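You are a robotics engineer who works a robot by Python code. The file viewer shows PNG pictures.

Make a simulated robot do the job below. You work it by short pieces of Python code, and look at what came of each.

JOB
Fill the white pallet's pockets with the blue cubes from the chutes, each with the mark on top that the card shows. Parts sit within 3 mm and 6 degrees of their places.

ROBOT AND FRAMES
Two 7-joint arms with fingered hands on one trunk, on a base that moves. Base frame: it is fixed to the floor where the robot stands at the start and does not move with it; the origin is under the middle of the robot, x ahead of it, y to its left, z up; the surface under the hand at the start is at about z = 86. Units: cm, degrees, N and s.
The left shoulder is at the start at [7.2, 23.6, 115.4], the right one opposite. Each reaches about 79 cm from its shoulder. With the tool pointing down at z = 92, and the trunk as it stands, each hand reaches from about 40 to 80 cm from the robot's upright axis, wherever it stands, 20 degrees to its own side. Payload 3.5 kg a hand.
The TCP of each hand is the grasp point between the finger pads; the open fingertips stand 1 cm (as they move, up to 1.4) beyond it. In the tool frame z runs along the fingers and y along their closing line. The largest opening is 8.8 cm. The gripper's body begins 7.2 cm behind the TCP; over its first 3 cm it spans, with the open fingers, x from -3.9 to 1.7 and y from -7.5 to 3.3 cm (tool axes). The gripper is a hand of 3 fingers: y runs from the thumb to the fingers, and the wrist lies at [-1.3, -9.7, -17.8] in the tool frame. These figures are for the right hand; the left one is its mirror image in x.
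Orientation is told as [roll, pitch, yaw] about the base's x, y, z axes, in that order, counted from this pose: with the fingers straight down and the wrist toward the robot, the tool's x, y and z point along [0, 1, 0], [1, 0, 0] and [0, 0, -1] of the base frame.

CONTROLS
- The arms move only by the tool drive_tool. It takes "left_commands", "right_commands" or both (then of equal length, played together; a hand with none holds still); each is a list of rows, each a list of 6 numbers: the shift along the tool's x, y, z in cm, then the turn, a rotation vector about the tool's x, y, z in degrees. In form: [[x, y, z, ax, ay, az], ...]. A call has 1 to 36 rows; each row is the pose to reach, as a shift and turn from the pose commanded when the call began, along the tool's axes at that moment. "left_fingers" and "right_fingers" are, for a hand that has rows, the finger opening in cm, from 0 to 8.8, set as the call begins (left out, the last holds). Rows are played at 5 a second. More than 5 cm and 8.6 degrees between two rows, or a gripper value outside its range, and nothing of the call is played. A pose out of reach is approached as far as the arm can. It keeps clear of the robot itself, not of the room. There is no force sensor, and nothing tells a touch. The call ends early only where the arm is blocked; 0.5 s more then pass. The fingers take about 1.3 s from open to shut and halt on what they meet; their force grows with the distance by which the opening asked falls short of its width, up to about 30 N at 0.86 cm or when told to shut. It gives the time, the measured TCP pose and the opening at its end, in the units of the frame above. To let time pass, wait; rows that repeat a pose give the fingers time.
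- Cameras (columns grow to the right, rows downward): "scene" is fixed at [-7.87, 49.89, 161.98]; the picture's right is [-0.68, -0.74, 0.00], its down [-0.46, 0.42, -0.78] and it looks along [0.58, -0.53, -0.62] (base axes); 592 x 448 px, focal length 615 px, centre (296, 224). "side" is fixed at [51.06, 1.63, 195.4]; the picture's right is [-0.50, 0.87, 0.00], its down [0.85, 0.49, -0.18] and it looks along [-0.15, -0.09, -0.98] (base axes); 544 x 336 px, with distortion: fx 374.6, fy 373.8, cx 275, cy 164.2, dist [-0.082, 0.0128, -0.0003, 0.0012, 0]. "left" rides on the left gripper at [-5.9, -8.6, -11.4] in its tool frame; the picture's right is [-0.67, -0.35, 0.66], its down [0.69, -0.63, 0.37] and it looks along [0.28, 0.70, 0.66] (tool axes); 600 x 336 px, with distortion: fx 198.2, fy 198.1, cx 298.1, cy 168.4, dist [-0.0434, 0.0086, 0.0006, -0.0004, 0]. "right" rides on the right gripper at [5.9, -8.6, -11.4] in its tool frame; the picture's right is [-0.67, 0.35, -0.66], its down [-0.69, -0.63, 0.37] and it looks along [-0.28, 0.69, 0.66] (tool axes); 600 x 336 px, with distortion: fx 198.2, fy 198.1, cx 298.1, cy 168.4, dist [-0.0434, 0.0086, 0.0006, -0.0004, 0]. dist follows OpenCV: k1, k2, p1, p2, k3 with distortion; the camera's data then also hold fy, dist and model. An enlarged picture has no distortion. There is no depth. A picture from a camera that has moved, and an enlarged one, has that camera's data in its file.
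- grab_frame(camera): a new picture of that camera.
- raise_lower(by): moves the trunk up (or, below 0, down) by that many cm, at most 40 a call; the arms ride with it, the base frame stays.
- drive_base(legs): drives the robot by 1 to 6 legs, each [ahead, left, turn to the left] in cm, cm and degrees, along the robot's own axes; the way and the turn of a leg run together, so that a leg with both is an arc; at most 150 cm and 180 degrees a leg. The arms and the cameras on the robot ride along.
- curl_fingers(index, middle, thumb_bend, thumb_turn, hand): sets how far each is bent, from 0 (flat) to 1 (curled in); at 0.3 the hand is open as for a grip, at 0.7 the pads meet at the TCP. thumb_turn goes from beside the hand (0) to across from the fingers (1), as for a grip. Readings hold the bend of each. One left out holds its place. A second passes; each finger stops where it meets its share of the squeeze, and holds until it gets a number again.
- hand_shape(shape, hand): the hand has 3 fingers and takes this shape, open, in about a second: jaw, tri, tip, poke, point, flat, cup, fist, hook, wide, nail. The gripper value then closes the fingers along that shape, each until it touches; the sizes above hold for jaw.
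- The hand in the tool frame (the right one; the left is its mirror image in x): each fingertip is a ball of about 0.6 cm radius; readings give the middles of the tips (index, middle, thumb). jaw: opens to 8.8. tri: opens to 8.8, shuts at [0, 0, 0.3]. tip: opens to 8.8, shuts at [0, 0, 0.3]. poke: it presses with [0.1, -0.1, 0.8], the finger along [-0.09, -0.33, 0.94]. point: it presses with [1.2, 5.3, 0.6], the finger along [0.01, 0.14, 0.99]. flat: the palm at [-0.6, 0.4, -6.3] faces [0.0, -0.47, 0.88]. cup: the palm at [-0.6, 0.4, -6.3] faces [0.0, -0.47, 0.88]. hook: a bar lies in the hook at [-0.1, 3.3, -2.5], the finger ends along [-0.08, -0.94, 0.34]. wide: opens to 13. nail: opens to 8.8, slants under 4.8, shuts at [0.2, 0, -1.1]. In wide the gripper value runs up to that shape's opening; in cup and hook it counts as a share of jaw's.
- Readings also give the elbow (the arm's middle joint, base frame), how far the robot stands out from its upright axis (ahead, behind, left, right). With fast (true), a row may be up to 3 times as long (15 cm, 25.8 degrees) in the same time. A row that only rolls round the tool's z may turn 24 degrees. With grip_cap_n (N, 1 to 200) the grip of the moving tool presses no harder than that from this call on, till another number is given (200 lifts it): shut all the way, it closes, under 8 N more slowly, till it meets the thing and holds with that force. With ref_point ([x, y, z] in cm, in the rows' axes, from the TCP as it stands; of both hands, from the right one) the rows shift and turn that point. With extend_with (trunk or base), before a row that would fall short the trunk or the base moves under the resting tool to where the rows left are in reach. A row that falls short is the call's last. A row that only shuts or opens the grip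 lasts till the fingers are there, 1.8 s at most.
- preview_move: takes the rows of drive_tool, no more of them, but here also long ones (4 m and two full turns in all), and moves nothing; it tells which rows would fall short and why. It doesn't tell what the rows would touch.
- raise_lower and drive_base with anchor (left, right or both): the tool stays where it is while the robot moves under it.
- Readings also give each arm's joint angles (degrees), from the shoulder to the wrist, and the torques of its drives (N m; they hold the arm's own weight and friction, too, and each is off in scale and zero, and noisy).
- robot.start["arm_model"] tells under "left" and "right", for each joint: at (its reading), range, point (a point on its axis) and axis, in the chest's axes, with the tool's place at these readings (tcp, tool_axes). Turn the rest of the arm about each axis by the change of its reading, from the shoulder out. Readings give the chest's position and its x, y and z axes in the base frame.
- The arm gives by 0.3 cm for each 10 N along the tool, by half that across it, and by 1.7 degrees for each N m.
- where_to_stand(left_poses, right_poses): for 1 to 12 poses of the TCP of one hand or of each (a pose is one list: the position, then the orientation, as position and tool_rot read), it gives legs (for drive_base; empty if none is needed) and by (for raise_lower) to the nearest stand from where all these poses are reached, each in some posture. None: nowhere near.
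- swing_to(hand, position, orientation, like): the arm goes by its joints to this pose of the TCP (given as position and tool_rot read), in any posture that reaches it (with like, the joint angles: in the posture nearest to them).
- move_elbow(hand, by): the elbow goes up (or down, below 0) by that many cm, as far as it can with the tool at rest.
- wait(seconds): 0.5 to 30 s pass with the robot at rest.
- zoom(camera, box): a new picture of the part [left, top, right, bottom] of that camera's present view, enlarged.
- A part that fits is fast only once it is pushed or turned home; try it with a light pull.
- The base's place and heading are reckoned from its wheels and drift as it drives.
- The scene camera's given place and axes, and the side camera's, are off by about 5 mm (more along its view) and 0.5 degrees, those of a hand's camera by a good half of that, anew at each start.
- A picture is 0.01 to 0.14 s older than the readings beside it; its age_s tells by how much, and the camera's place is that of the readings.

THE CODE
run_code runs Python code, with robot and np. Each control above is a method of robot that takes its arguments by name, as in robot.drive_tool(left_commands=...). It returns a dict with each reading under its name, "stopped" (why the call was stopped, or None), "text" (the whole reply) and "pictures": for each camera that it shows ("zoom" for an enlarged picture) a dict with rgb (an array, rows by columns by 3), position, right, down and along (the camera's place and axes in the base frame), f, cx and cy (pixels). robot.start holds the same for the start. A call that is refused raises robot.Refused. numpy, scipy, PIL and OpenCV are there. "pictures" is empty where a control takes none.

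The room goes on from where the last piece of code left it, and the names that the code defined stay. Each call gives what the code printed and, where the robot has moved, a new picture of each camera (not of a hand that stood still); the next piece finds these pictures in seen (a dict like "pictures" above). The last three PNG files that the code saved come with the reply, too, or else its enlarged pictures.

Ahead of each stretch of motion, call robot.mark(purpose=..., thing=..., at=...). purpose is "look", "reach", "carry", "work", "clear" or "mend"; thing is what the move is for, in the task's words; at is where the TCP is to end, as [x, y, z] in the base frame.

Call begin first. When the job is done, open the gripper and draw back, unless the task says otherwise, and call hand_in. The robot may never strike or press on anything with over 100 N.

Request:
begin()

```text
The code runs in /workdir/runs/start0.
time: 0.0
left_position: [45.65, 32.53, 117.27]
left_tool_rot: [0.0, 0.2, 0.1]
left_finger_gap: 8.74
left_shape: jaw
left_bend: [0.3, 0.3, 0.3, 0.97]
left_fingertips: [[-0.47, 4.89, 0.16], [0.96, 5.0, 0.34], [0.08, -5.03, 0.07]]
left_joint angles: [72.4, 94.3, -28.2, 115.8, 122.5, -105.6, 77.3]
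left_joint torques: [7.82, 5.85, 5.01, -2.17, -0.24, 0.17, -0.03]
left_elbow: [16.56, 51.41, 122.61]
right_position: [43.41, -7.04, 121.12]
right_tool_rot: [0.0, 0.1, 0.0]
right_finger_gap: 8.75
right_shape: jaw
right_bend: [0.3, 0.3, 0.3, 0.97]
right_fingertips: [[0.44, 4.8, 0.18], [-0.88, 5.0, 0.34], [-0.02, -4.95, 0.14]]
right_joint angles: [133.1, 61.3, -80.2, 113.3, -117.8, 104.6, -131.3]
right_joint torques: [10.12, 2.23, 4.05, -4.11, -0.32, -0.27, -0.02]
right_elbow: [26.7, -36.15, 135.92]
trunk travel left (down, up): [-22.5, 23.0]
robot x, y, heading: [0.27, 0.07, -0.0]
stands out: [52.1, 23.0, 58.1, 42.1]
chest position: [1.54, 0.14, 114.78]
chest axes: [[0.9898, -0.0001, -0.1424], [0.0, 1.0, -0.0009], [0.1424, 0.0009, 0.9898]]
at 0 s; pictures: scene, right, left, side
```

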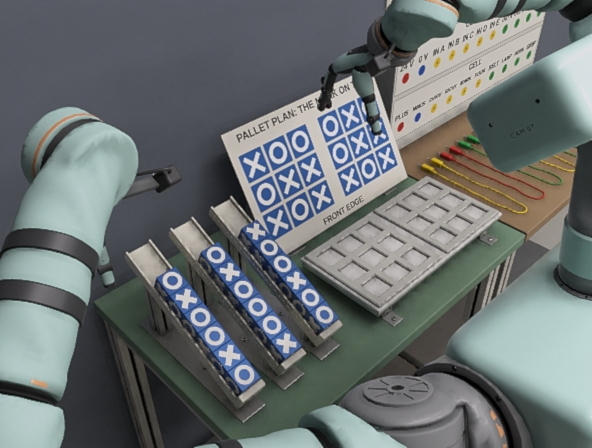

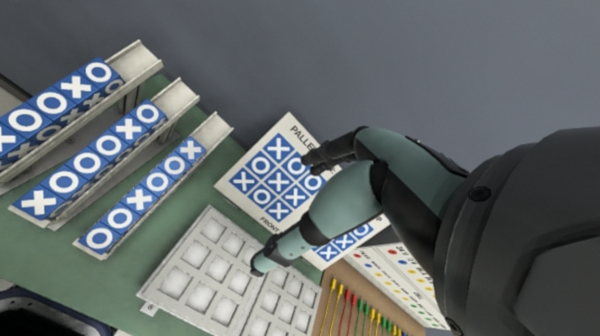

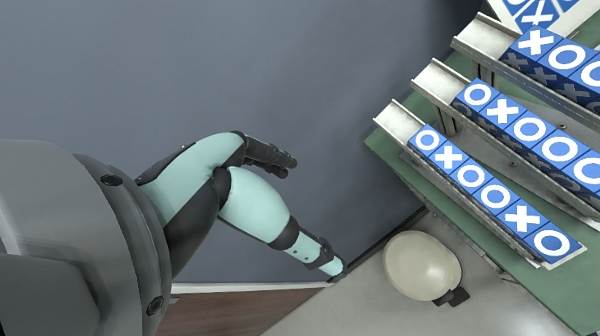

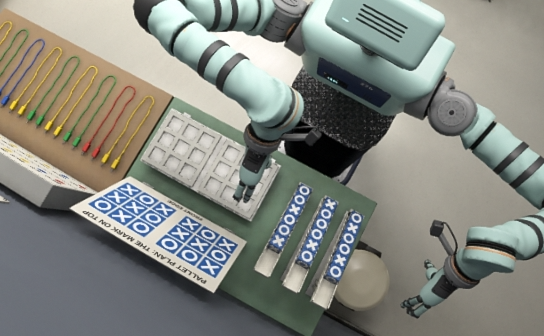

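```python
from PIL import Image
import cv2, json
print(robot.start.keys())
print(robot.start['arm_model'])
for k,p in robot.start['pictures'].items():
    print(k,{a:b for a,b in p.items() if a!='rgb'})
def save(p,name):
    Image.fromarray(p['rgb']).save(name)
Z={}
r=robot.zoom(camera='scene',box=[210,70,420,260]); Z['card']=r['pictures']['zoom']; print(r['text']); print(Z['card']['rgb'].shape)
r=robot.zoom(camera='scene',box=[120,190,360,430]); Z['chutes']=r['pictures']['zoom']
r=robot.zoom(camera='scene',box=[290,165,510,335]); Z['pallet']=r['pictures']['zoom']
```

```text
dict_keys(['stopped', 'text', 'time', 'left_position', 'left_tool_rot', 'left_finger_gap', 'left_shape', 'left_bend', 'left_fingertips', 'left_joint angles', 'left_joint torques', 'left_elbow', 'right_position', 'right_tool_rot', 'right_finger_gap', 'right_shape', 'right_bend', 'right_fingertips', 'right_joint angles', 'right_joint torques', 'right_elbow', 'trunk travel left (down, up)', 'robot x, y, heading', 'stands out', 'chest position', 'chest axes', 'pictures', 'arm_model'])
{'left': {'at': [72.39, 94.27, -28.23, 115.84, 122.47, -105.64, 77.3], 'range': [[-66.0, 170.0], [-23.0, 147.0], [-147.0, 147.0], [2.0, 144.0], [-164.0, 164.0], [-164.0, 164.0], [-172.0, 172.0]], 'point': [[3.67, 17.2, 0.1], [5.57, 23.52, 1.44], [7.48, 32.12, 3.47], [13.99, 51.27, 10.06], [20.38, 47.02, 15.82], [30.91, 33.57, 25.1], [34.81, 33.57, 21.23]], 'axis': [[0.0009, -0.9551, -0.2964], [0.3001, -0.2825, 0.9111], [-0.2124, -0.951, -0.2249], [0.6775, 0.0225, -0.7352], [-0.5412, 0.6921, -0.4775], [-0.9495, -0.1914, -0.2485], [-0.7107, -0.001, 0.7035]], 'slides': [False, False, False, False, False, False, False], 'tcp': [43.06, 32.32, 8.9], 'tool_axes': [[-0.0011, 1.0, 0.0003], [0.9896, 0.001, 0.1442], [0.1442, 0.0005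, -0.9896]]}, 'right': {'at': [133.11, 61.32, -80.22, 113.35, -117.81, 104.59, -131.29], 'range': [[-66.0, 170.0], [-23.0, 147.0], [-147.0, 147.0], [2.0, 144.0], [-164.0, 164.0], [-164.0, 164.0], [-172.0, 172.0]], 'point': [[3.68, -17.41, 0.07], [5.12, -23.16, 3.27], [9.84, -27.86, 9.37], [21.96, -36.38, 24.65], [25.11, -27.76, 27.42], [27.94, -8.56, 28.63], [31.84, -8.55, 24.75]], 'axis': [[-0.0007, -0.9556, 0.2947], [0.6853, -0.215, -0.6958], [0.5223, -0.5208, 0.6753], [-0.7615, 0.0716, 0.6442], [0.1454, 0.9874, 0.0622], [-0.1034, 0.573, -0.813], [0.71, 0.0019, -0.7042]], 'slides': [False, False, False, False, False, False, False], 'tcp': [40.07, -7.25, 12.42], 'tool_axes': [[-0.0007, 1.0, 0.002], [0.9897, 0.0004, 0.1433], [0.1433, 0.0021, -0.9897]]}}
scene {'position': array([ -7.87,  49.89, 161.98]), 'right': array([-0.6761, -0.7368,  0.    ]), 'down': array([-0.4589,  0.4211, -0.7824]), 'along': array([ 0.5765, -0.529 , -0.6228]), 'f': 615.4, 'cx': 296.0, 'cy': 224.0, 'age_s': 0.073}
right {'position': array([ 34.74,  -1.26, 132.6 ]), 'right': array([ 0.3497, -0.6709,  0.6539]), 'down': array([-0.6291, -0.6854, -0.3668]), 'along': array([ 0.6942, -0.2831, -0.6618]), 'f': 198.2, 'cx': 298.1, 'cy': 168.4, 'fy': 198.1, 'dist': array([-0.0434,  0.0086,  0.0006, -0.0004,  0.    ]), 'model': 'radial', 'age_s': 0.017}
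left {'position': array([ 37.19,  26.76, 128.55]), 'right': array([-0.3472, -0.6714, -0.6546]), 'down': array([-0.6316,  0.6835, -0.366 ]), 'along': array([ 0.6931,  0.2865, -0.6614]), 'f': 198.2, 'cx': 298.1, 'cy': 168.4, 'fy': 198.1, 'dist': array([-0.0434,  0.0086,  0.0006, -0.0004,  0.    ]), 'model': 'radial', 'age_s': 0.048}
side {'position': array([ 51.06,   1.63, 195.4 ]), 'right': array([-0.4994,  0.8664,  0.    ]), 'down': array([ 0.8526,  0.4914, -0.1779]), 'along': array([-0.1541, -0.0888, -0.9841]), 'f': 374.6, 'cx': 275.0, 'cy': 164.2, 'fy': 373.8, 'dist': array([-0.082 ,  0.0128, -0.0003,  0.0012,  0.    ]), 'model': 'radial', 'age_s': 0.085}
2.36 times; it has an f, cx and cy of its own
(448, 592, 3)
at 0 s; pictures: 002_zoom.png, 003_zoom.png, 004_zoom.png
```

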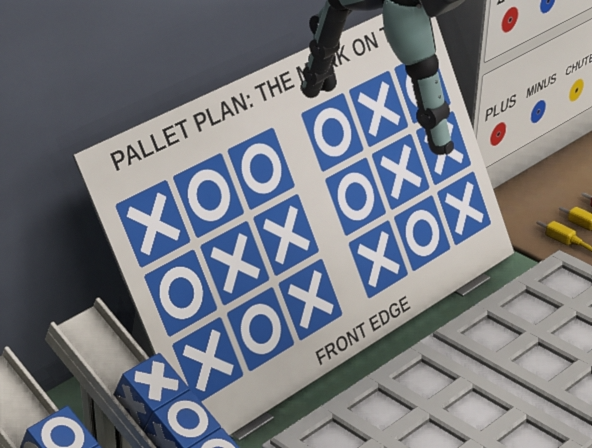

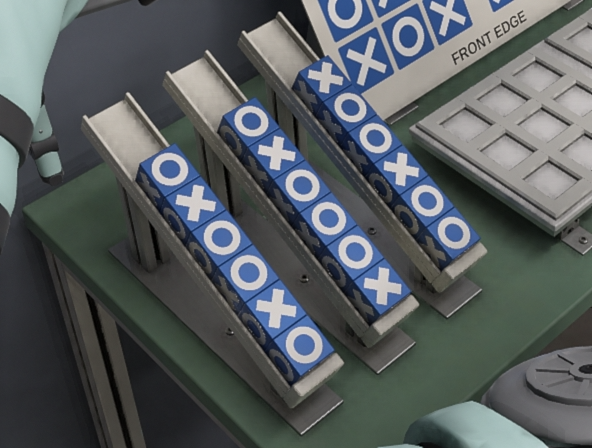

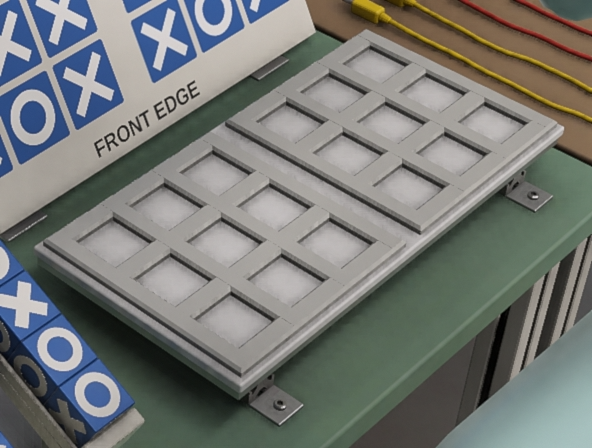

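```python
r=robot.zoom(camera='side',box=[60,170,260,300]); Z['scard']=r['pictures']['zoom']
r=robot.zoom(camera='side',box=[240,170,390,320]); Z['schutes']=r['pictures']['zoom']
r=robot.zoom(camera='side',box=[130,100,300,230]); Z['spallet']=r['pictures']['zoom']
```

```text
at 0 s; pictures: 005_zoom.png, 006_zoom.png, 007_zoom.png
```

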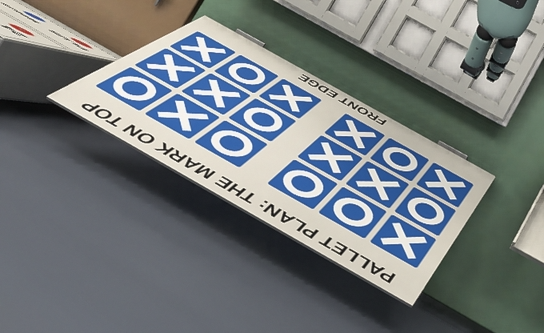

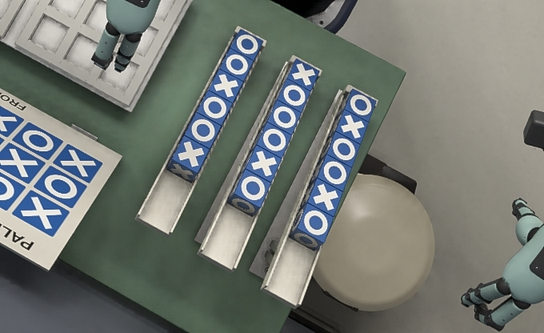

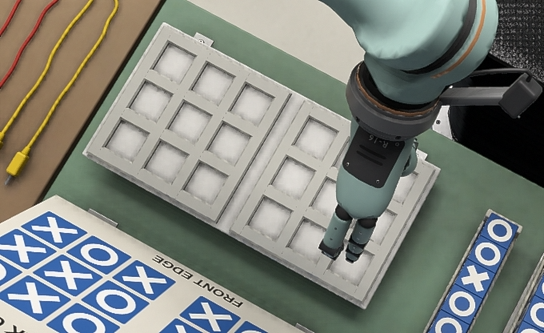

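```python
r=robot.zoom(camera='left',box=[370,0,600,290]); Z['lch']=r['pictures']['zoom']
r=robot.zoom(camera='right',box=[0,30,240,270]); Z['rch']=r['pictures']['zoom']
r=robot.zoom(camera='scene',box=[200,290,350,425]); Z['ch2']=r['pictures']['zoom']
```

```text
at 0 s; pictures: 008_zoom.png, 009_zoom.png, 010_zoom.png
```

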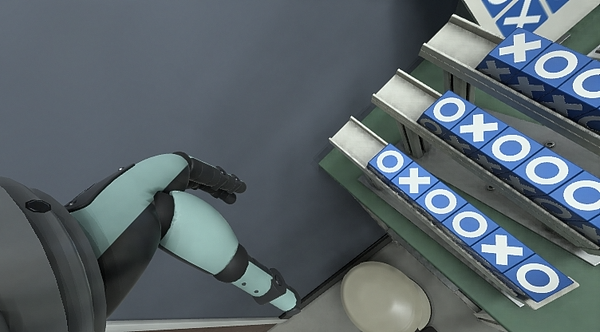

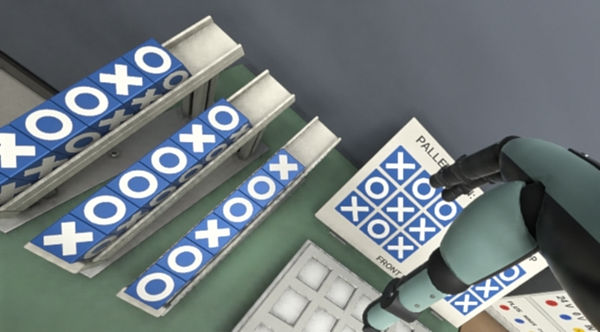

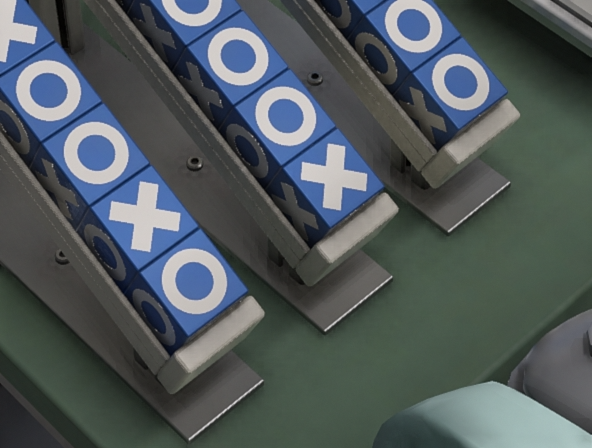

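```python
for k,p in Z.items():
    print(k,p['rgb'].shape,{a:b for a,b in p.items() if a!='rgb'})
def camR(c):
    return np.array([c['right'],c['down'],c['along']],float)
def proj(P,c):
    P=np.atleast_2d(np.array(P,float))
    q=(P-c['position'])@camR(c).T
    x=q[:,0]/q[:,2]; y=q[:,1]/q[:,2]
    if 'dist' in c and c['dist'] is not None:
        k1,k2,p1,p2,k3=c['dist']; r2=x*x+y*y
        s=1+k1*r2+k2*r2**2+k3*r2**3
        x,y=x*s+2*p1*x*y+p2*(r2+2*x*x), y*s+p1*(r2+2*y*y)+2*p2*x*y
    return np.c_[c['f']*x+c['cx'],c.get('fy',c['f'])*y+c['cy']]
def ray(uv,c):
    K=np.array([[c['f'],0,c['cx']],[0,c.get('fy',c['f']),c['cy']],[0,0,1]])
    d=np.array(c['dist'],float) if 'dist' in c else np.zeros(5)
    n=cv2.undistortPointsIter(np.array([[uv]],float),K,d,None,None,(3,50,1e-9))[0,0]
    v=np.array([n[0],n[1],1])@camR(c)
    return np.array(c['position'],float),v/np.linalg.norm(v)
def tri(obs):
    A=np.zeros((3,3));b=np.zeros(3);R=[]
    for uv,c in obs:
        o,v=ray(uv,c);M=np.eye(3)-np.outer(v,v);A+=M;b+=M@o;R.append((o,M))
    P=np.linalg.solve(A,b)
    return P.round(2),[round(float(np.linalg.norm(M@(P-o))),2) for o,M in R]
def onz(uv,c,z):
    o,v=ray(uv,c);return o+v*(z-o[2])/v[2]
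def zm(cam,box):
    return robot.zoom(camera=cam,box=box)['pictures']['zoom']
def bright(im,g=0.5):
    return (255*(im/255.)**g).astype(np.uint8)
a=zm('scene',[145,260,245,335]); b=zm('scene',[185,320,285,395]); c=zm('scene',[190,235,290,310]); d=zm('scene',[225,290,325,365])
im=np.vstack([np.hstack([a['rgb'],b['rgb']]),np.hstack([c['rgb'],d['rgb']])])
Image.fromarray(bright(im,0.6)).save('m1.png')
a=zm('scene',[225,215,325,290]); b=zm('scene',[255,270,355,345])
Image.fromarray(bright(np.hstack([a['rgb'],b['rgb']]),0.6)).save('m2.png')
```

```text
card (448, 592, 3) {'position': array([ -7.87,  49.89, 161.98]), 'right': array([-0.6761, -0.7368,  0.    ]), 'down': array([-0.4589,  0.4211, -0.7824]), 'along': array([ 0.5765, -0.529 , -0.6228]), 'f': 1451.1, 'cx': 251.2, 'cy': 363.1, 'age_s': 0.073}
chutes (448, 592, 3) {'position': array([ -7.87,  49.89, 161.98]), 'right': array([-0.6761, -0.7368,  0.    ]), 'down': array([-0.4589,  0.4211, -0.7824]), 'along': array([ 0.5765, -0.529 , -0.6228]), 'f': 1148.8, 'cx': 400.5, 'cy': 63.5, 'age_s': 0.073}
pallet (448, 592, 3) {'position': array([ -7.87,  49.89, 161.98]), 'right': array([-0.6761, -0.7368,  0.    ]), 'down': array([-0.4589,  0.4211, -0.7824]), 'along': array([ 0.5765, -0.529 , -0.6228]), 'f': 1621.9, 'cx': 21.9, 'cy': 155.5, 'age_s': 0.073}
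scard (333, 544, 3) {'position': array([ 51.06,   1.63, 195.4 ]), 'right': array([-0.4994,  0.8664,  0.    ]), 'down': array([ 0.8526,  0.4914, -0.1779]), 'along': array([-0.1541, -0.0888, -0.9841]), 'f': 917.0, 'cx': 564.5, 'cy': -14.3, 'age_s': 0.085}
schutes (333, 544, 3) {'position': array([ 51.06,   1.63, 195.4 ]), 'right': array([-0.4994,  0.8664,  0.    ]), 'down': array([ 0.8526,  0.4914, -0.1779]), 'along': array([-0.1541, -0.0888, -0.9841]), 'f': 810.9, 'cx': 183.5, 'cy': -12.7, 'age_s': 0.085}
spallet (333, 544, 3) {'position': array([ 51.06,   1.63, 195.4 ]), 'right': array([-0.4994,  0.8664,  0.    ]), 'down': array([ 0.8526,  0.4914, -0.1779]), 'along': array([-0.1541, -0.0888, -0.9841]), 'f': 941.8, 'cx': 425.7, 'cy': 164.1, 'age_s': 0.085}
lch (332, 600, 3) {'position': array([ 37.19,  26.76, 128.55]), 'right': array([-0.3472, -0.6714, -0.6546]), 'down': array([-0.6316,  0.6835, -0.366 ]), 'along': array([ 0.6931,  0.2865, -0.6614]), 'f': 214.9, 'cx': 247.2, 'cy': 192.9, 'age_s': 0.048}
rch (332, 600, 3) {'position': array([ 34.74,  -1.26, 132.6 ]), 'right': array([ 0.3497, -0.6709,  0.6539]), 'down': array([-0.6291, -0.6854, -0.3668]), 'along': array([ 0.6942, -0.2831, -0.6618]), 'f': 259.6, 'cx': 426.0, 'cy': 191.8, 'age_s': 0.017}
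ch2 (448, 592, 3) {'position': array([ -7.87,  49.89, 161.98]), 'right': array([-0.6761, -0.7368,  0.    ]), 'down': array([-0.4589,  0.4211, -0.7824]), 'along': array([ 0.5765, -0.529 , -0.6228]), 'f': 2042.3, 'cx': 365.7, 'cy': -219.0, 'age_s': 0.073}
at 0 s; pictures: m1.png, m2.png
```

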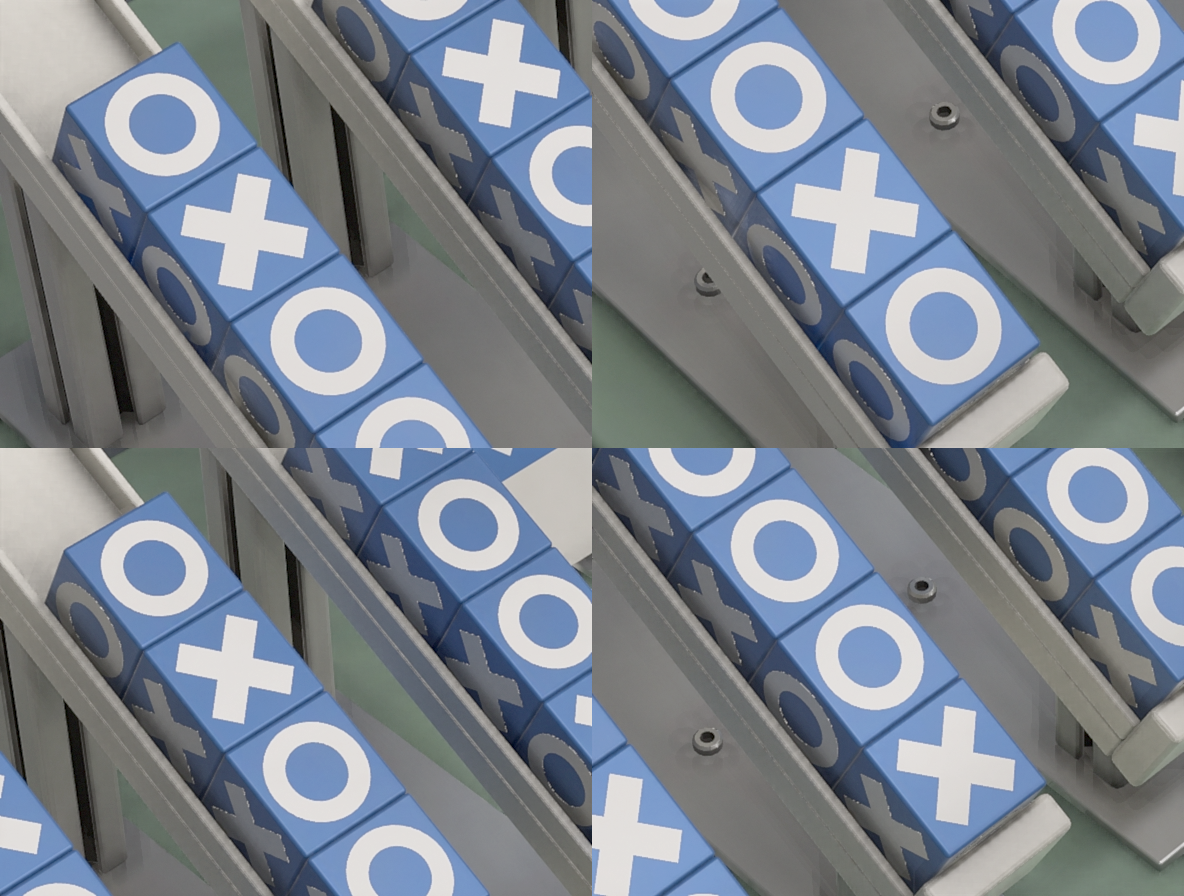

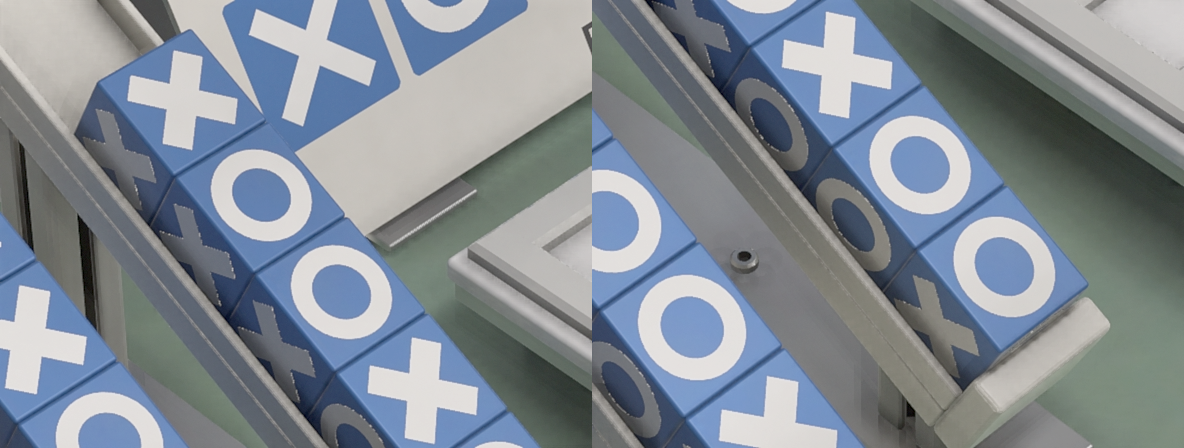

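```python
S0=robot.start['pictures']
c1,c2=Z['chutes'],Z['schutes']
pts={'A1':((303,345),(361,104)),'A6':((169,169),(316,222)),'B1':((382,286),(305,73)),'B6':((249,121),(252,189)),'C1':((453,232),(246,44)),'C6':((325,77),(189,153))}
for k,(u,v) in pts.items(): print(k,tri([(u,c1),(v,c2)]))
c1,c2=Z['pallet'],Z['spallet']
pts={'FL':((240,385),(440,168)),'BL':((35,248),(364,308)),'BR':((366,29),(83,151)),'FR':((564,127),(164,22))}
for k,(u,v) in pts.items(): print(k,tri([(u,c1),(v,c2)]))
a=zm('scene',[295,215,395,290]); b=zm('scene',[335,255,435,330]); c=zm('scene',[365,170,465,245]); d=zm('scene',[410,185,510,260])
im=np.vstack([np.hstack([a['rgb'],b['rgb']]),np.hstack([c['rgb'],d['rgb']])])
Image.fromarray(im).save('m1.png')
a=zm('right',[130,200,330,336])
Image.fromarray(a['rgb']).save('m2.png')
```

```text
A1 (array([36.65, 19.01, 92.55]), [0.12, 0.12])
A6 (array([ 52.01,  19.49, 100.04]), [0.12, 0.12])
B1 (array([36.77, 11.05, 92.76]), [0.12, 0.12])
B6 (array([52.46, 11.45, 99.91]), [0.1, 0.1])
C1 (array([37.25,  2.81, 92.52]), [0.12, 0.12])
C6 (array([52.6 ,  3.23, 99.93]), [0.05, 0.05])
FL (array([33.92, -6.39, 89.23]), [0.12, 0.12])
BL (array([51.89, -5.92, 88.91]), [0.17, 0.17])
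BR (array([ 52.71, -42.78,  89.43]), [0.07, 0.07])
FR (array([ 34.97, -43.23,  89.37]), [0.18, 0.18])
at 0 s; pictures: m1.png, m2.png
```

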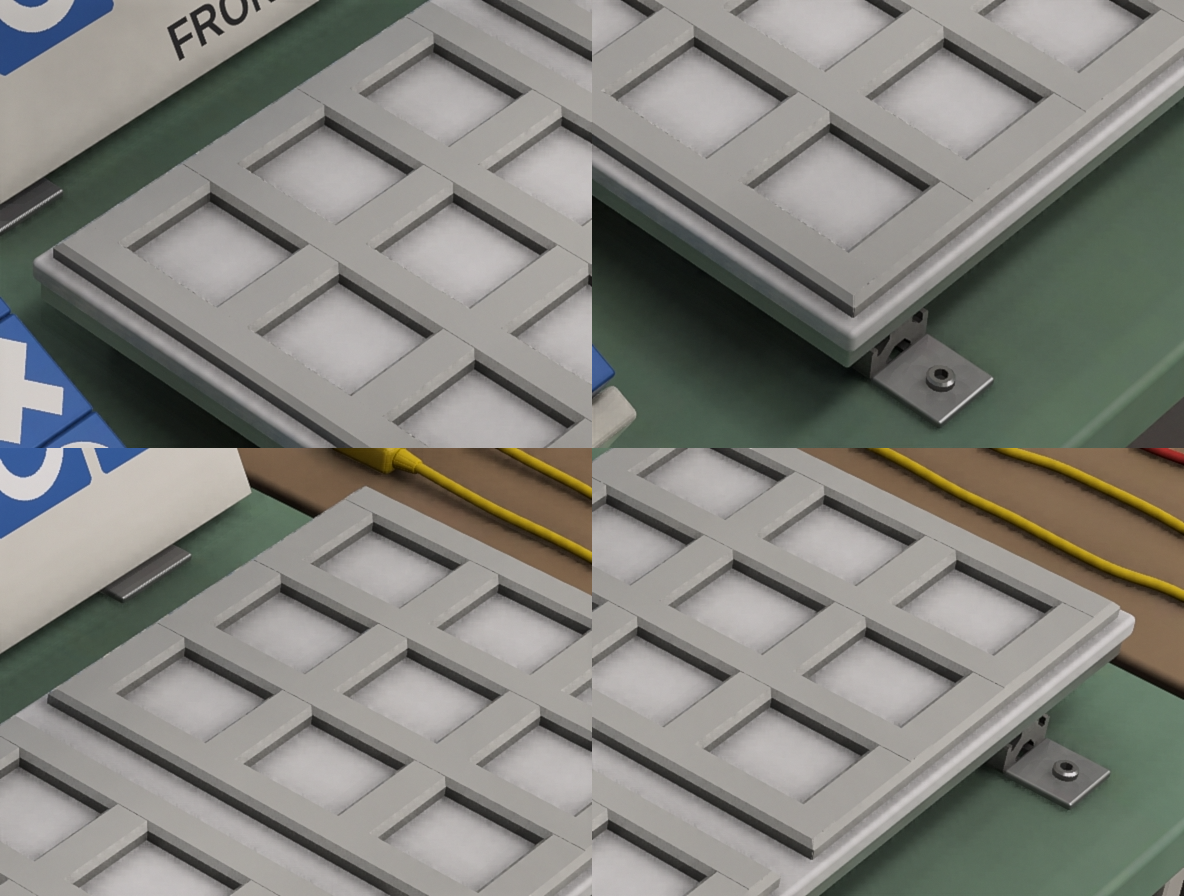

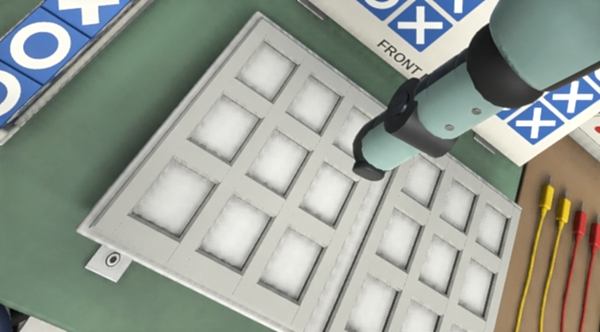

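```python
from scipy.spatial.transform import Rotation as Rot
from scipy.optimize import least_squares
SZ={'scene':(592,448),'side':(544,336),'left':(600,336),'right':(600,336)}
def zoom_at(cam,P,c,mag=6):
    u,v=proj(P,c)[0]; W,H=SZ[cam]; w,h=W/mag/2,H/mag/2
    if not(0<u<W and 0<v<H): return None
    u=min(max(u,w),W-w); v=min(max(v,h),H-h)
    return zm(cam,[int(round(u-w)),int(round(v-h)),int(round(u+w)),int(round(v+h))])
def rect(c,O,ex,ey,half,n=200,img=None):
    # picture of the plane patch; columns along ex, rows along ey
    hx,hy=(half,half) if np.isscalar(half) else half
    nx,ny=(n,n) if np.isscalar(n) else n
    gx=((np.arange(nx)+.5)/nx*2-1)*hx; gy=((np.arange(ny)+.5)/ny*2-1)*hy
    X,Y=np.meshgrid(gx,gy)
    P=np.array(O)+X.reshape(-1,1)*np.array(ex)+Y.reshape(-1,1)*np.array(ey)
    uv=(proj(P,c)-0.5).astype(np.float32).reshape(ny,nx,2)
    return cv2.remap(c['rgb'] if img is None else img,uv[...,0],uv[...,1],cv2.INTER_LINEAR),X,Y
def markc(c,O,ex,ey,half=2.3):
    O=np.array(O,float)
    for it in range(3):
        im,X,Y=rect(c,O,ex,ey,half)
        f=im.astype(float)
        w=(f[...,0]>0.72*f[...,2])&(f[...,0]>140)
        n,lab,st,ce=cv2.connectedComponentsWithStats(w.astype(np.uint8))
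        best=None
        for i in range(1,n):
            a=st[i,4]*(2*half/200)**2; ww=st[i,2]*2*half/200; hh=st[i,3]*2*half/200
            if 1.5<a<5.5 and 1.8<ww<3.3 and 1.8<hh<3.3:
                m=lab==i; d=np.hypot(X[m].mean(),Y[m].mean())
                if best is None or d<best[0]: best=(d,X[m].mean(),Y[m].mean(),a,ww,hh)
        if best is None: return None,im
        O=O+best[1]*np.array(ex)+best[2]*np.array(ey)
    return (O,best[3:]),im
ends={'A':([36.65,19.01,92.55],[52.01,19.49,100.04]),'B':([36.77,11.05,92.76],[52.46,11.45,99.91]),'C':([37.25,2.81,92.52],[52.6,3.23,99.93])}
sl=np.radians(25); yw=np.radians(1.5)
eu=np.array([np.cos(sl)*np.cos(yw),np.cos(sl)*np.sin(yw),np.sin(sl)]); ev=np.array([-np.sin(yw),np.cos(yw),0])
MO=[];tiles=[]
for cam in ['scene','side','left','right']:
    row=[]
    for ch,(p,q) in ends.items():
        for i in range(6):
            P=np.array(p)+(np.array(q)-np.array(p))*i/5
            z=zoom_at(cam,P,S0[cam])
            if z is None: row.append(np.zeros((64,64,3),np.uint8)); continue
            res,im=markc(z,P,eu,ev)
            row.append(cv2.resize(im,(64,64),interpolation=cv2.INTER_AREA))
            if res is not None:
                o=res[0]; q_=(o-z['position'])@camR(z).T
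                MO.append((cam,ch,i,q_[:2]/q_[2]))
                print(cam,ch,i,(o-P).round(2),np.round(res[1],2))
    tiles.append(np.hstack(row))
Image.fromarray(np.vstack(tiles)).save('m1.png')
```

```text
scene A 0 [-0.09 -0.18 -0.04] [3.99 2.81 2.81]
scene A 1 [-0.09 -0.17 -0.05] [4.26 2.67 2.67]
scene A 2 [-0.09 -0.17 -0.05] [4.   2.81 2.81]
scene A 3 [-0.1  -0.16 -0.05] [4.   2.81 2.81]
scene A 4 [-0.1  -0.15 -0.05] [4.24 2.69 2.67]
scene A 5 [-0.11 -0.14 -0.05] [4.   2.81 2.81]
scene B 0 [-0.09 -0.16 -0.04] [4.2  2.67 2.67]
scene B 1 [-0.12 -0.18 -0.06] [4.01 2.81 2.81]
scene B 2 [-0.14 -0.2  -0.07] [4.01 2.81 2.81]
scene B 3 [-0.15 -0.21 -0.07] [4.01 2.81 2.81]
scene B 4 [-0.15 -0.23 -0.07] [4.26 2.67 2.67]
scene B 5 [-0.15 -0.25 -0.07] [4.01 2.81 2.81]
scene C 0 [-0.15 -0.14 -0.07] [3.98 2.81 2.81]
scene C 1 [-0.14 -0.12 -0.07] [4.02 2.81 2.81]
scene C 2 [-0.13 -0.11 -0.06] [4.26 2.67 2.67]
scene C 3 [-0.11 -0.09 -0.05] [4.01 2.81 2.81]
scene C 4 [-0.1  -0.07 -0.05] [3.99 2.81 2.81]
scene C 5 [-0.09 -0.06 -0.04] [4.21 2.67 2.67]
side A 0 [0.19 0.1  0.09] [3.92 2.74 2.78]
side A 1 [0.16 0.1  0.07] [4.21 2.62 2.67]
side A 2 [0.15 0.1  0.07] [3.99 2.76 2.81]
side A 3 [0.14 0.1  0.07] [4.   2.76 2.81]
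side A 4 [0.13 0.09 0.06] [4.22 2.62 2.67]
side A 5 [0.13 0.1  0.06] [4.02 2.76 2.81]
side B 0 [0.34 0.01 0.16] [4.14 2.62 2.64]
side B 1 [0.22 0.03 0.1 ] [3.99 2.76 2.81]
side B 2 [0.13 0.06 0.06] [4.   2.76 2.81]
side B 3 [0.05 0.08 0.02] [4.03 2.76 2.81]
side B 4 [-0.02  0.1  -0.01] [4.24 2.62 2.67]
side B 5 [-0.09  0.13 -0.04] [4.03 2.78 2.81]
side C 0 [0.02 0.24 0.01] [3.94 2.76 2.78]
side C 1 [0.02 0.25 0.01] [4.01 2.76 2.81]
side C 2 [0.01 0.26 0.01] [4.22 2.62 2.67]
side C 3 [-0.    0.27  0.  ] [4.02 2.76 2.81]
side C 4 [0.   0.28 0.01] [4.   2.76 2.81]
side C 5 [-0.01  0.28  0.  ] [4.18 2.62 2.67]
left A 0 [0.   0.31 0.01] [4.04 2.81 2.85]
left A 1 [0.06 0.29 0.03] [4.3  2.71 2.71]
left A 2 [0.12 0.27 0.06] [4.06 2.81 2.83]
left A 3 [0.18 0.25 0.09] [4.06 2.81 2.83]
left A 4 [0.24 0.23 0.11] [4.32 2.71 2.71]
left A 5 [0.3  0.21 0.14] [4.07 2.85 2.81]
left B 1 [0.41 0.52 0.2 ] [2.55 2.62 2.69]
left B 2 [0.07 0.11 0.03] [4.04 2.81 2.81]
left B 3 [0.07 0.06 0.04] [4.06 2.81 2.81]
left B 4 [0.1  0.02 0.05] [4.36 2.71 2.71]
left B 5 [ 0.15 -0.02  0.07] [4.14 2.85 2.85]
left C 4 [0.1  0.03 0.05] [4.09 2.85 2.85]
left C 5 [0.18 0.02 0.08] [4.35 2.71 2.71]
right A 2 [0.45 0.61 0.22] [4.16 2.85 2.85]
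right A 3 [0.51 0.61 0.25] [4.19 2.85 2.85]
right A 4 [0.58 0.61 0.28] [4.45 2.74 2.76]
right A 5 [0.66 0.61 0.31] [4.23 2.85 2.85]
right B 0 [0.42 0.28 0.2 ] [4.33 2.71 2.71]
right B 1 [0.4  0.32 0.19] [4.18 2.85 2.85]
right B 2 [0.42 0.36 0.2 ] [4.23 2.85 2.85]
right B 3 [0.44 0.4  0.21] [4.24 2.85 2.85]
right B 4 [0.49 0.44 0.23] [4.51 2.76 2.74]
right B 5 [0.55 0.49 0.26] [4.33 2.9  2.9 ]
right C 0 [0.19 0.38 0.09] [4.17 2.85 2.85]
right C 1 [0.27 0.39 0.13] [4.26 2.85 2.88]
right C 2 [0.35 0.4  0.17] [4.5  2.71 2.74]
right C 3 [0.43 0.41 0.21] [4.28 2.85 2.85]
right C 4 [0.52 0.41 0.25] [4.26 2.85 2.85]
right C 5 [0.62 0.43 0.29] [4.53 2.76 2.74]
at 0 s; pictures: m1.png
```

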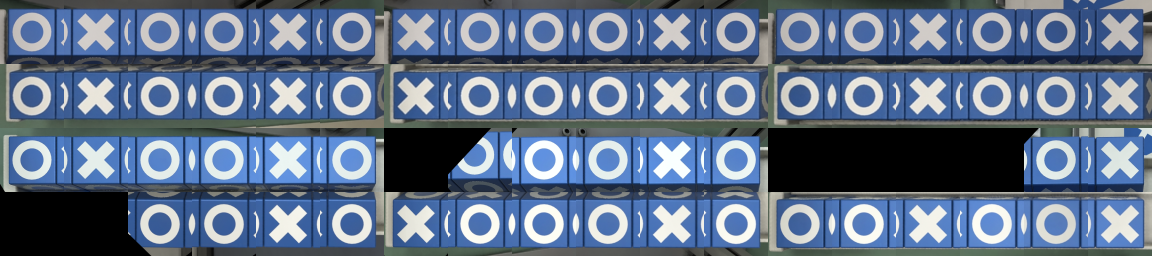

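```python
def mosaic(cam,c,O,ex,ey,hx,hy,ppc=30,tile=3.0):
    nx,ny=int(round(2*hx/tile)),int(round(2*hy/tile)); rows=[]
    n=int(round(tile*ppc)); cache=[]
    for j in range(ny):
        row=[]
        for i in range(nx):
            P=np.array(O)+np.array(ex)*(-hx+(i+.5)*tile)+np.array(ey)*(-hy+(j+.5)*tile)
            cs=np.array([P+a*np.array(ex)*tile/2+b*np.array(ey)*tile/2 for a in(-1,1) for b in(-1,1)])
            z=None
            for q in cache:
                uv=proj(cs,q); H,W=q['rgb'].shape[:2]
                if (uv>1).all() and (uv[:,0]<W-1).all() and (uv[:,1]<H-1).all(): z=q;break
            if z is None:
                z=zoom_at(cam,P,c)
                if z is not None: cache.append(z)
            row.append(rect(z,P,ex,ey,tile/2,n)[0] if z is not None else np.zeros((n,n,3),np.uint8))
        rows.append(np.hstack(row))
    return np.vstack(rows)
px=np.array([np.cos(yw),np.sin(yw),0]); py=np.array([-np.sin(yw),np.cos(yw),0])
PO=np.array([43.4,-24.6,89.7])
PM={}
for cam in ['scene','side','right']:
    PM[cam]=mosaic(cam,S0[cam],PO,-py,-px,19.5,10.5)
    Image.fromarray(PM[cam]).save(f'p_{cam}.png')
```

```text
at 0 s; pictures: p_scene.png, p_side.png, p_right.png
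```

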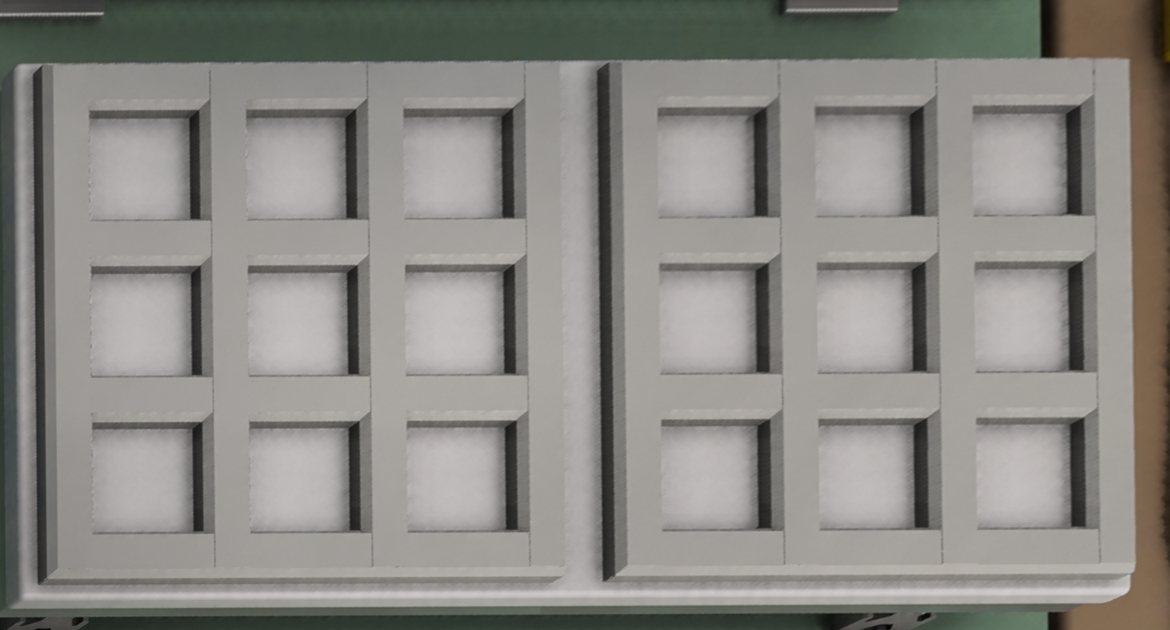

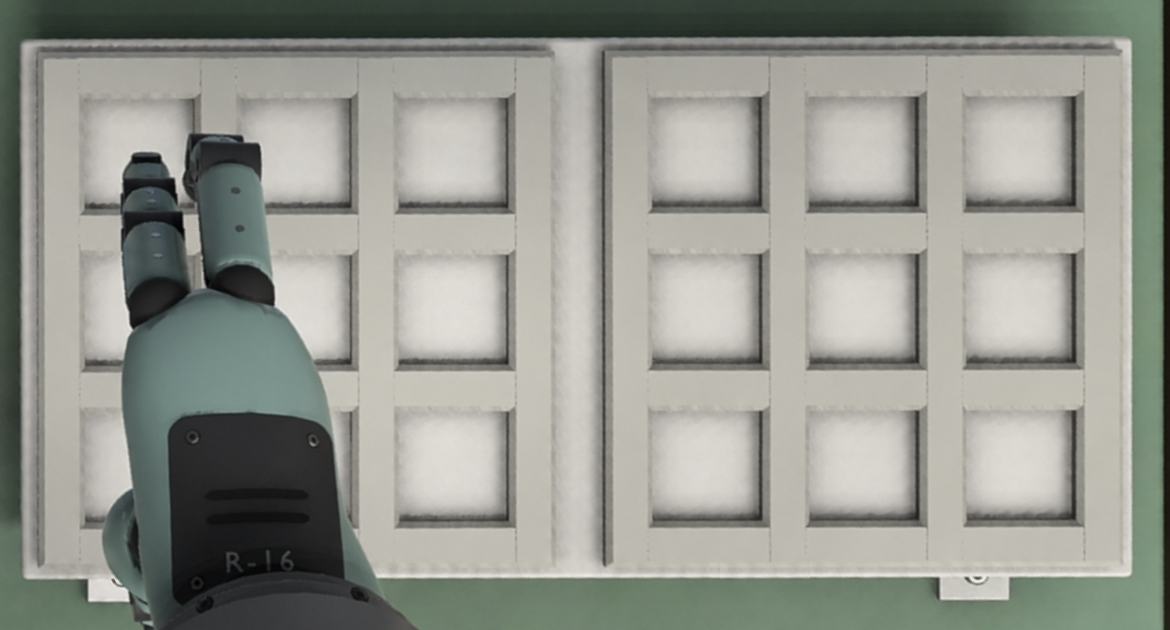

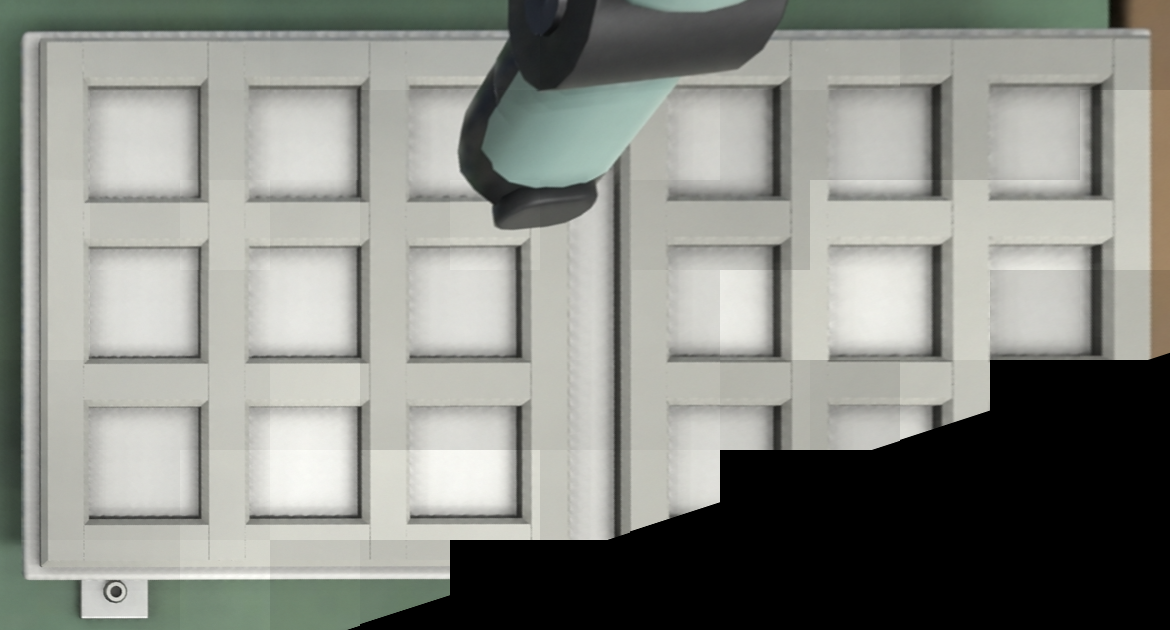

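```python
R0=np.array([[0,1,0],[1,0,0],[0,0,-1]],float).T
def Rrpy(rpy): return Rot.from_euler('xyz',rpy,degrees=True).as_matrix()@R0
def rpy(R): return Rot.from_matrix(R@R0.T).as_euler('xyz',degrees=True)
def normxy(P,c):
    q=(np.array(P)-c['position'])@camR(c).T; return q[:2]/q[2]
# views: name -> (camera name, camera dict)
V={k+'0':(k,{a:b for a,b in S0[k].items() if a!='rgb'}) for k in S0}
OBS=[]  # (view, key, normalised xy, sigma)
for cam,ch,i,xy in MO:
    if (cam,ch,i)==('left','B',1): continue
    OBS.append((cam+'0',('cube',ch,i),xy))
clicks={'scene':{('T',0,0):(210,98),('T',0,1):(368,97),('T',0,2):(525,96),('T',0,3):(779,94),('T',0,4):(937,93),('T',0,5):(1095,92),('B',0,0):(211,220),('B',1,0):(213,376),('B',2,0):(214,532),('B',2,2):(529,531),('B',2,3):(783,530),('B',2,5):(1098,529),('B',0,5):(1096,214)},
'side':{('T',0,2):(514,91),('T',0,3):(769,90),('T',0,5):(1083,89),('B',0,2):(514,213),('B',2,2):(516,527),('B',2,3):(770,527),('B',2,5):(1084,526),('B',0,5):(1083,212),('B',0,1):(358,214)},
'right':{('T',0,0):(208,77),('T',0,1):(370,77),('T',0,3):(791,75),('T',0,5):(1112,74),('B',0,0):(208,201),('B',2,0):(208,524),('B',2,2):(531,523),('B',1,5):(1113,360),('B',0,5):(1113,198)}}
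for cam,d in clicks.items():
    for k,(u,v) in d.items():
        P=PO-py*((u+.5)/30-19.5)-px*((v+.5)/30-10.5)
        OBS.append((cam+'0',('rim',)+k,normxy(P,S0[cam])))
CAMS=['scene','side','left','right']
def unpack(x):
    m={'cam':{k:x[6*i:6*i+6] for i,k in enumerate(CAMS)}}
    j=24
    m['pal']=x[j:j+7]; j+=7   # x,y,z,yaw,pitch,block offset,rim half
    m['size'],m['slope']=x[j:j+2]; j+=2
    m['ch']={k:x[j+4*i:j+4*i+4] for i,k in enumerate('ABC')}; j+=12
    m['dv']={k:x[j+6*i:j+6*i+6] for i,k in enumerate('ABC')}; j+=18
    m['rest']=x[j:]
    return m
def pocket(m,r,c):
    x,y,z,a,p,b,h=m['pal']; a=np.radians(a)
    ex=np.array([np.cos(a),np.sin(a),0]); ey=np.array([-np.sin(a),np.cos(a),0])
    return np.array([x,y,z])+ex*(1-r)*p+ey*((b if c<3 else -b)+(1-c%3)*p),ex,ey
def cubetop(m,ch,i):
    x,y,z,a=m['ch'][ch]
    R=Rot.from_euler('yz',[-m['slope'],a],degrees=True).as_matrix()
    return np.array([x,y,z])+R[:,0]*m['size']*i+R[:,1]*m['dv'][ch][i],R
def feat(m,key):
    if key[0]=='cube': return cubetop(m,key[1],key[2])[0]
    if key[0]=='rim':
        P,ex,ey=pocket(m,key[2],key[3]); h=m['pal'][6]
        return P-ey*h+ex*h*(1 if key[1]=='T' else -1)
    if key[0]=='fix': return np.array(key[1])
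def fixcam(name,c,m):
    d=m['cam'][name]; R=camR(c); U,_,Vt=np.linalg.svd(R); R=U@Vt
    R2=Rot.from_rotvec(d[3:],degrees=True).as_matrix().T@R
    o=dict(c); o['position']=np.array(c['position'])+d[:3]@R; o['right'],o['down'],o['along']=R2
    return o
SIG={'scene':[.4,.4,.7,.4,.4,.4],'side':[.4,.4,.7,.4,.4,.4],'left':[.22,.22,.35,.25,.25,.25],'right':[.22,.22,.35,.25,.25,.25]}
def resid(x,detail=False):
    m=unpack(x); r=[]; C={k:fixcam(n,c,m) for k,(n,c) in V.items()}
    for v,key,xy in OBS:
        P=feat(m,key); d=np.linalg.norm(P-C[v]['position'])
        r.append((normxy(P,C[v])-xy)*d/(0.012 if key[0]=='cube' else 0.035))
    if detail: return r
    for k in CAMS: r.append(m['cam'][k]/SIG[k])
    for k in 'ABC': r.append(m['dv'][k]/0.03)
    return np.concatenate(r)
x0=np.r_[np.zeros(24),43.4,-24.6,89.7,1.5,5.25,9.45,2.03,3.5,25,36.65,19,92.55,1.5,36.9,11,92.6,1.5,37.2,2.9,92.5,1.5,np.zeros(18)]
sol=least_squares(resid,x0); M=unpack(sol.x); xs=sol.x
np.set_printoptions(precision=3,suppress=True,linewidth=160)
print(sol.cost,len(sol.fun)); print(M)
cov=np.linalg.inv(sol.jac.T@sol.jac); print(unpack(np.sqrt(np.diag(cov))))
a=zm('scene',[305,45,405,140]); b=zm('side',[390,250,480,330]); c=zm('right',[230,110,470,290]);d=zm('left',[150,110,390,290])
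def grid(ims,ncol=2):
    H=max(i.shape[0] for i in ims);W=max(i.shape[1] for i in ims)
    ims=[np.pad(i,((0,H-i.shape[0]),(0,W-i.shape[1]),(0,0))) for i in ims]
    while len(ims)%ncol: ims.append(np.zeros_like(ims[0]))
    return np.vstack([np.hstack(ims[i:i+ncol]) for i in range(0,len(ims),ncol)])
Image.fromarray(bright(grid([q['rgb'] for q in (a,b,c,d)]),0.7)).save('m1.png')
a=zm('side',[250,230,345,300]); b=zm('right',[0,40,120,190])
Image.fromarray(bright(grid([q['rgb'] for q in (a,b)]),0.7)).save('m2.png')
```

```text
14.438365724630211 232
{'cam': {'scene': array([-0.191, -0.383, -0.232,  0.133, -0.068,  0.253]), 'side': array([-0.106,  0.089, -0.423,  0.165,  0.194, -0.03 ]), 'left': array([ 0.05 , -0.134, -0.177,  0.013,  0.064, -0.297]), 'right': array([-0.284,  0.062, -0.018, -0.092, -0.072, -0.054])}, 'pal': array([ 43.384, -24.137,  90.879,   1.681,   5.198,   9.397,   2.015]), 'size': np.float64(3.396421043109729), 'slope': np.float64(25.945745795406808), 'ch': {'A': array([36.662, 19.179, 93.614,  1.658]), 'B': array([36.892, 11.188, 93.613,  1.653]), 'C': array([37.12 ,  3.194, 93.613,  1.66 ])}, 'dv': {'A': array([ 0.   ,  0.   , -0.   , -0.   , -0.001,  0.001]), 'B': array([ 0.   ,  0.   ,  0.   , -0.002, -0.001,  0.002]), 'C': array([ 0.   , -0.001, -0.   ,  0.001, -0.001,  0.   ])}, 'rest': array([], dtype=float64)}
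{'cam': {'scene': array([0.205, 0.192, 0.404, 0.074, 0.121, 0.108]), 'side': array([0.22 , 0.209, 0.409, 0.1  , 0.093, 0.138]), 'left': array([0.154, 0.157, 0.22 , 0.115, 0.128, 0.111]), 'right': array([0.152, 0.157, 0.212, 0.12 , 0.095, 0.107])}, 'pal': array([0.231, 0.285, 0.355, 0.142, 0.034, 0.061, 0.015]), 'size': np.float64(0.021611479016525655), 'slope': np.float64(0.08884109548823294), 'ch': {'A': array([0.19 , 0.159, 0.336, 0.199]), 'B': array([0.191, 0.154, 0.336, 0.199]), 'C': array([0.194, 0.166, 0.336, 0.198])}, 'dv': {'A': array([0.022, 0.017, 0.013, 0.013, 0.017, 0.022]), 'B': array([0.022, 0.017, 0.013, 0.013, 0.017, 0.022]), 'C': array([0.022, 0.017, 0.014, 0.014, 0.017, 0.022])}, 'rest': array([], dtype=float64)}
at 0 s; pictures: m1.png, m2.png
```

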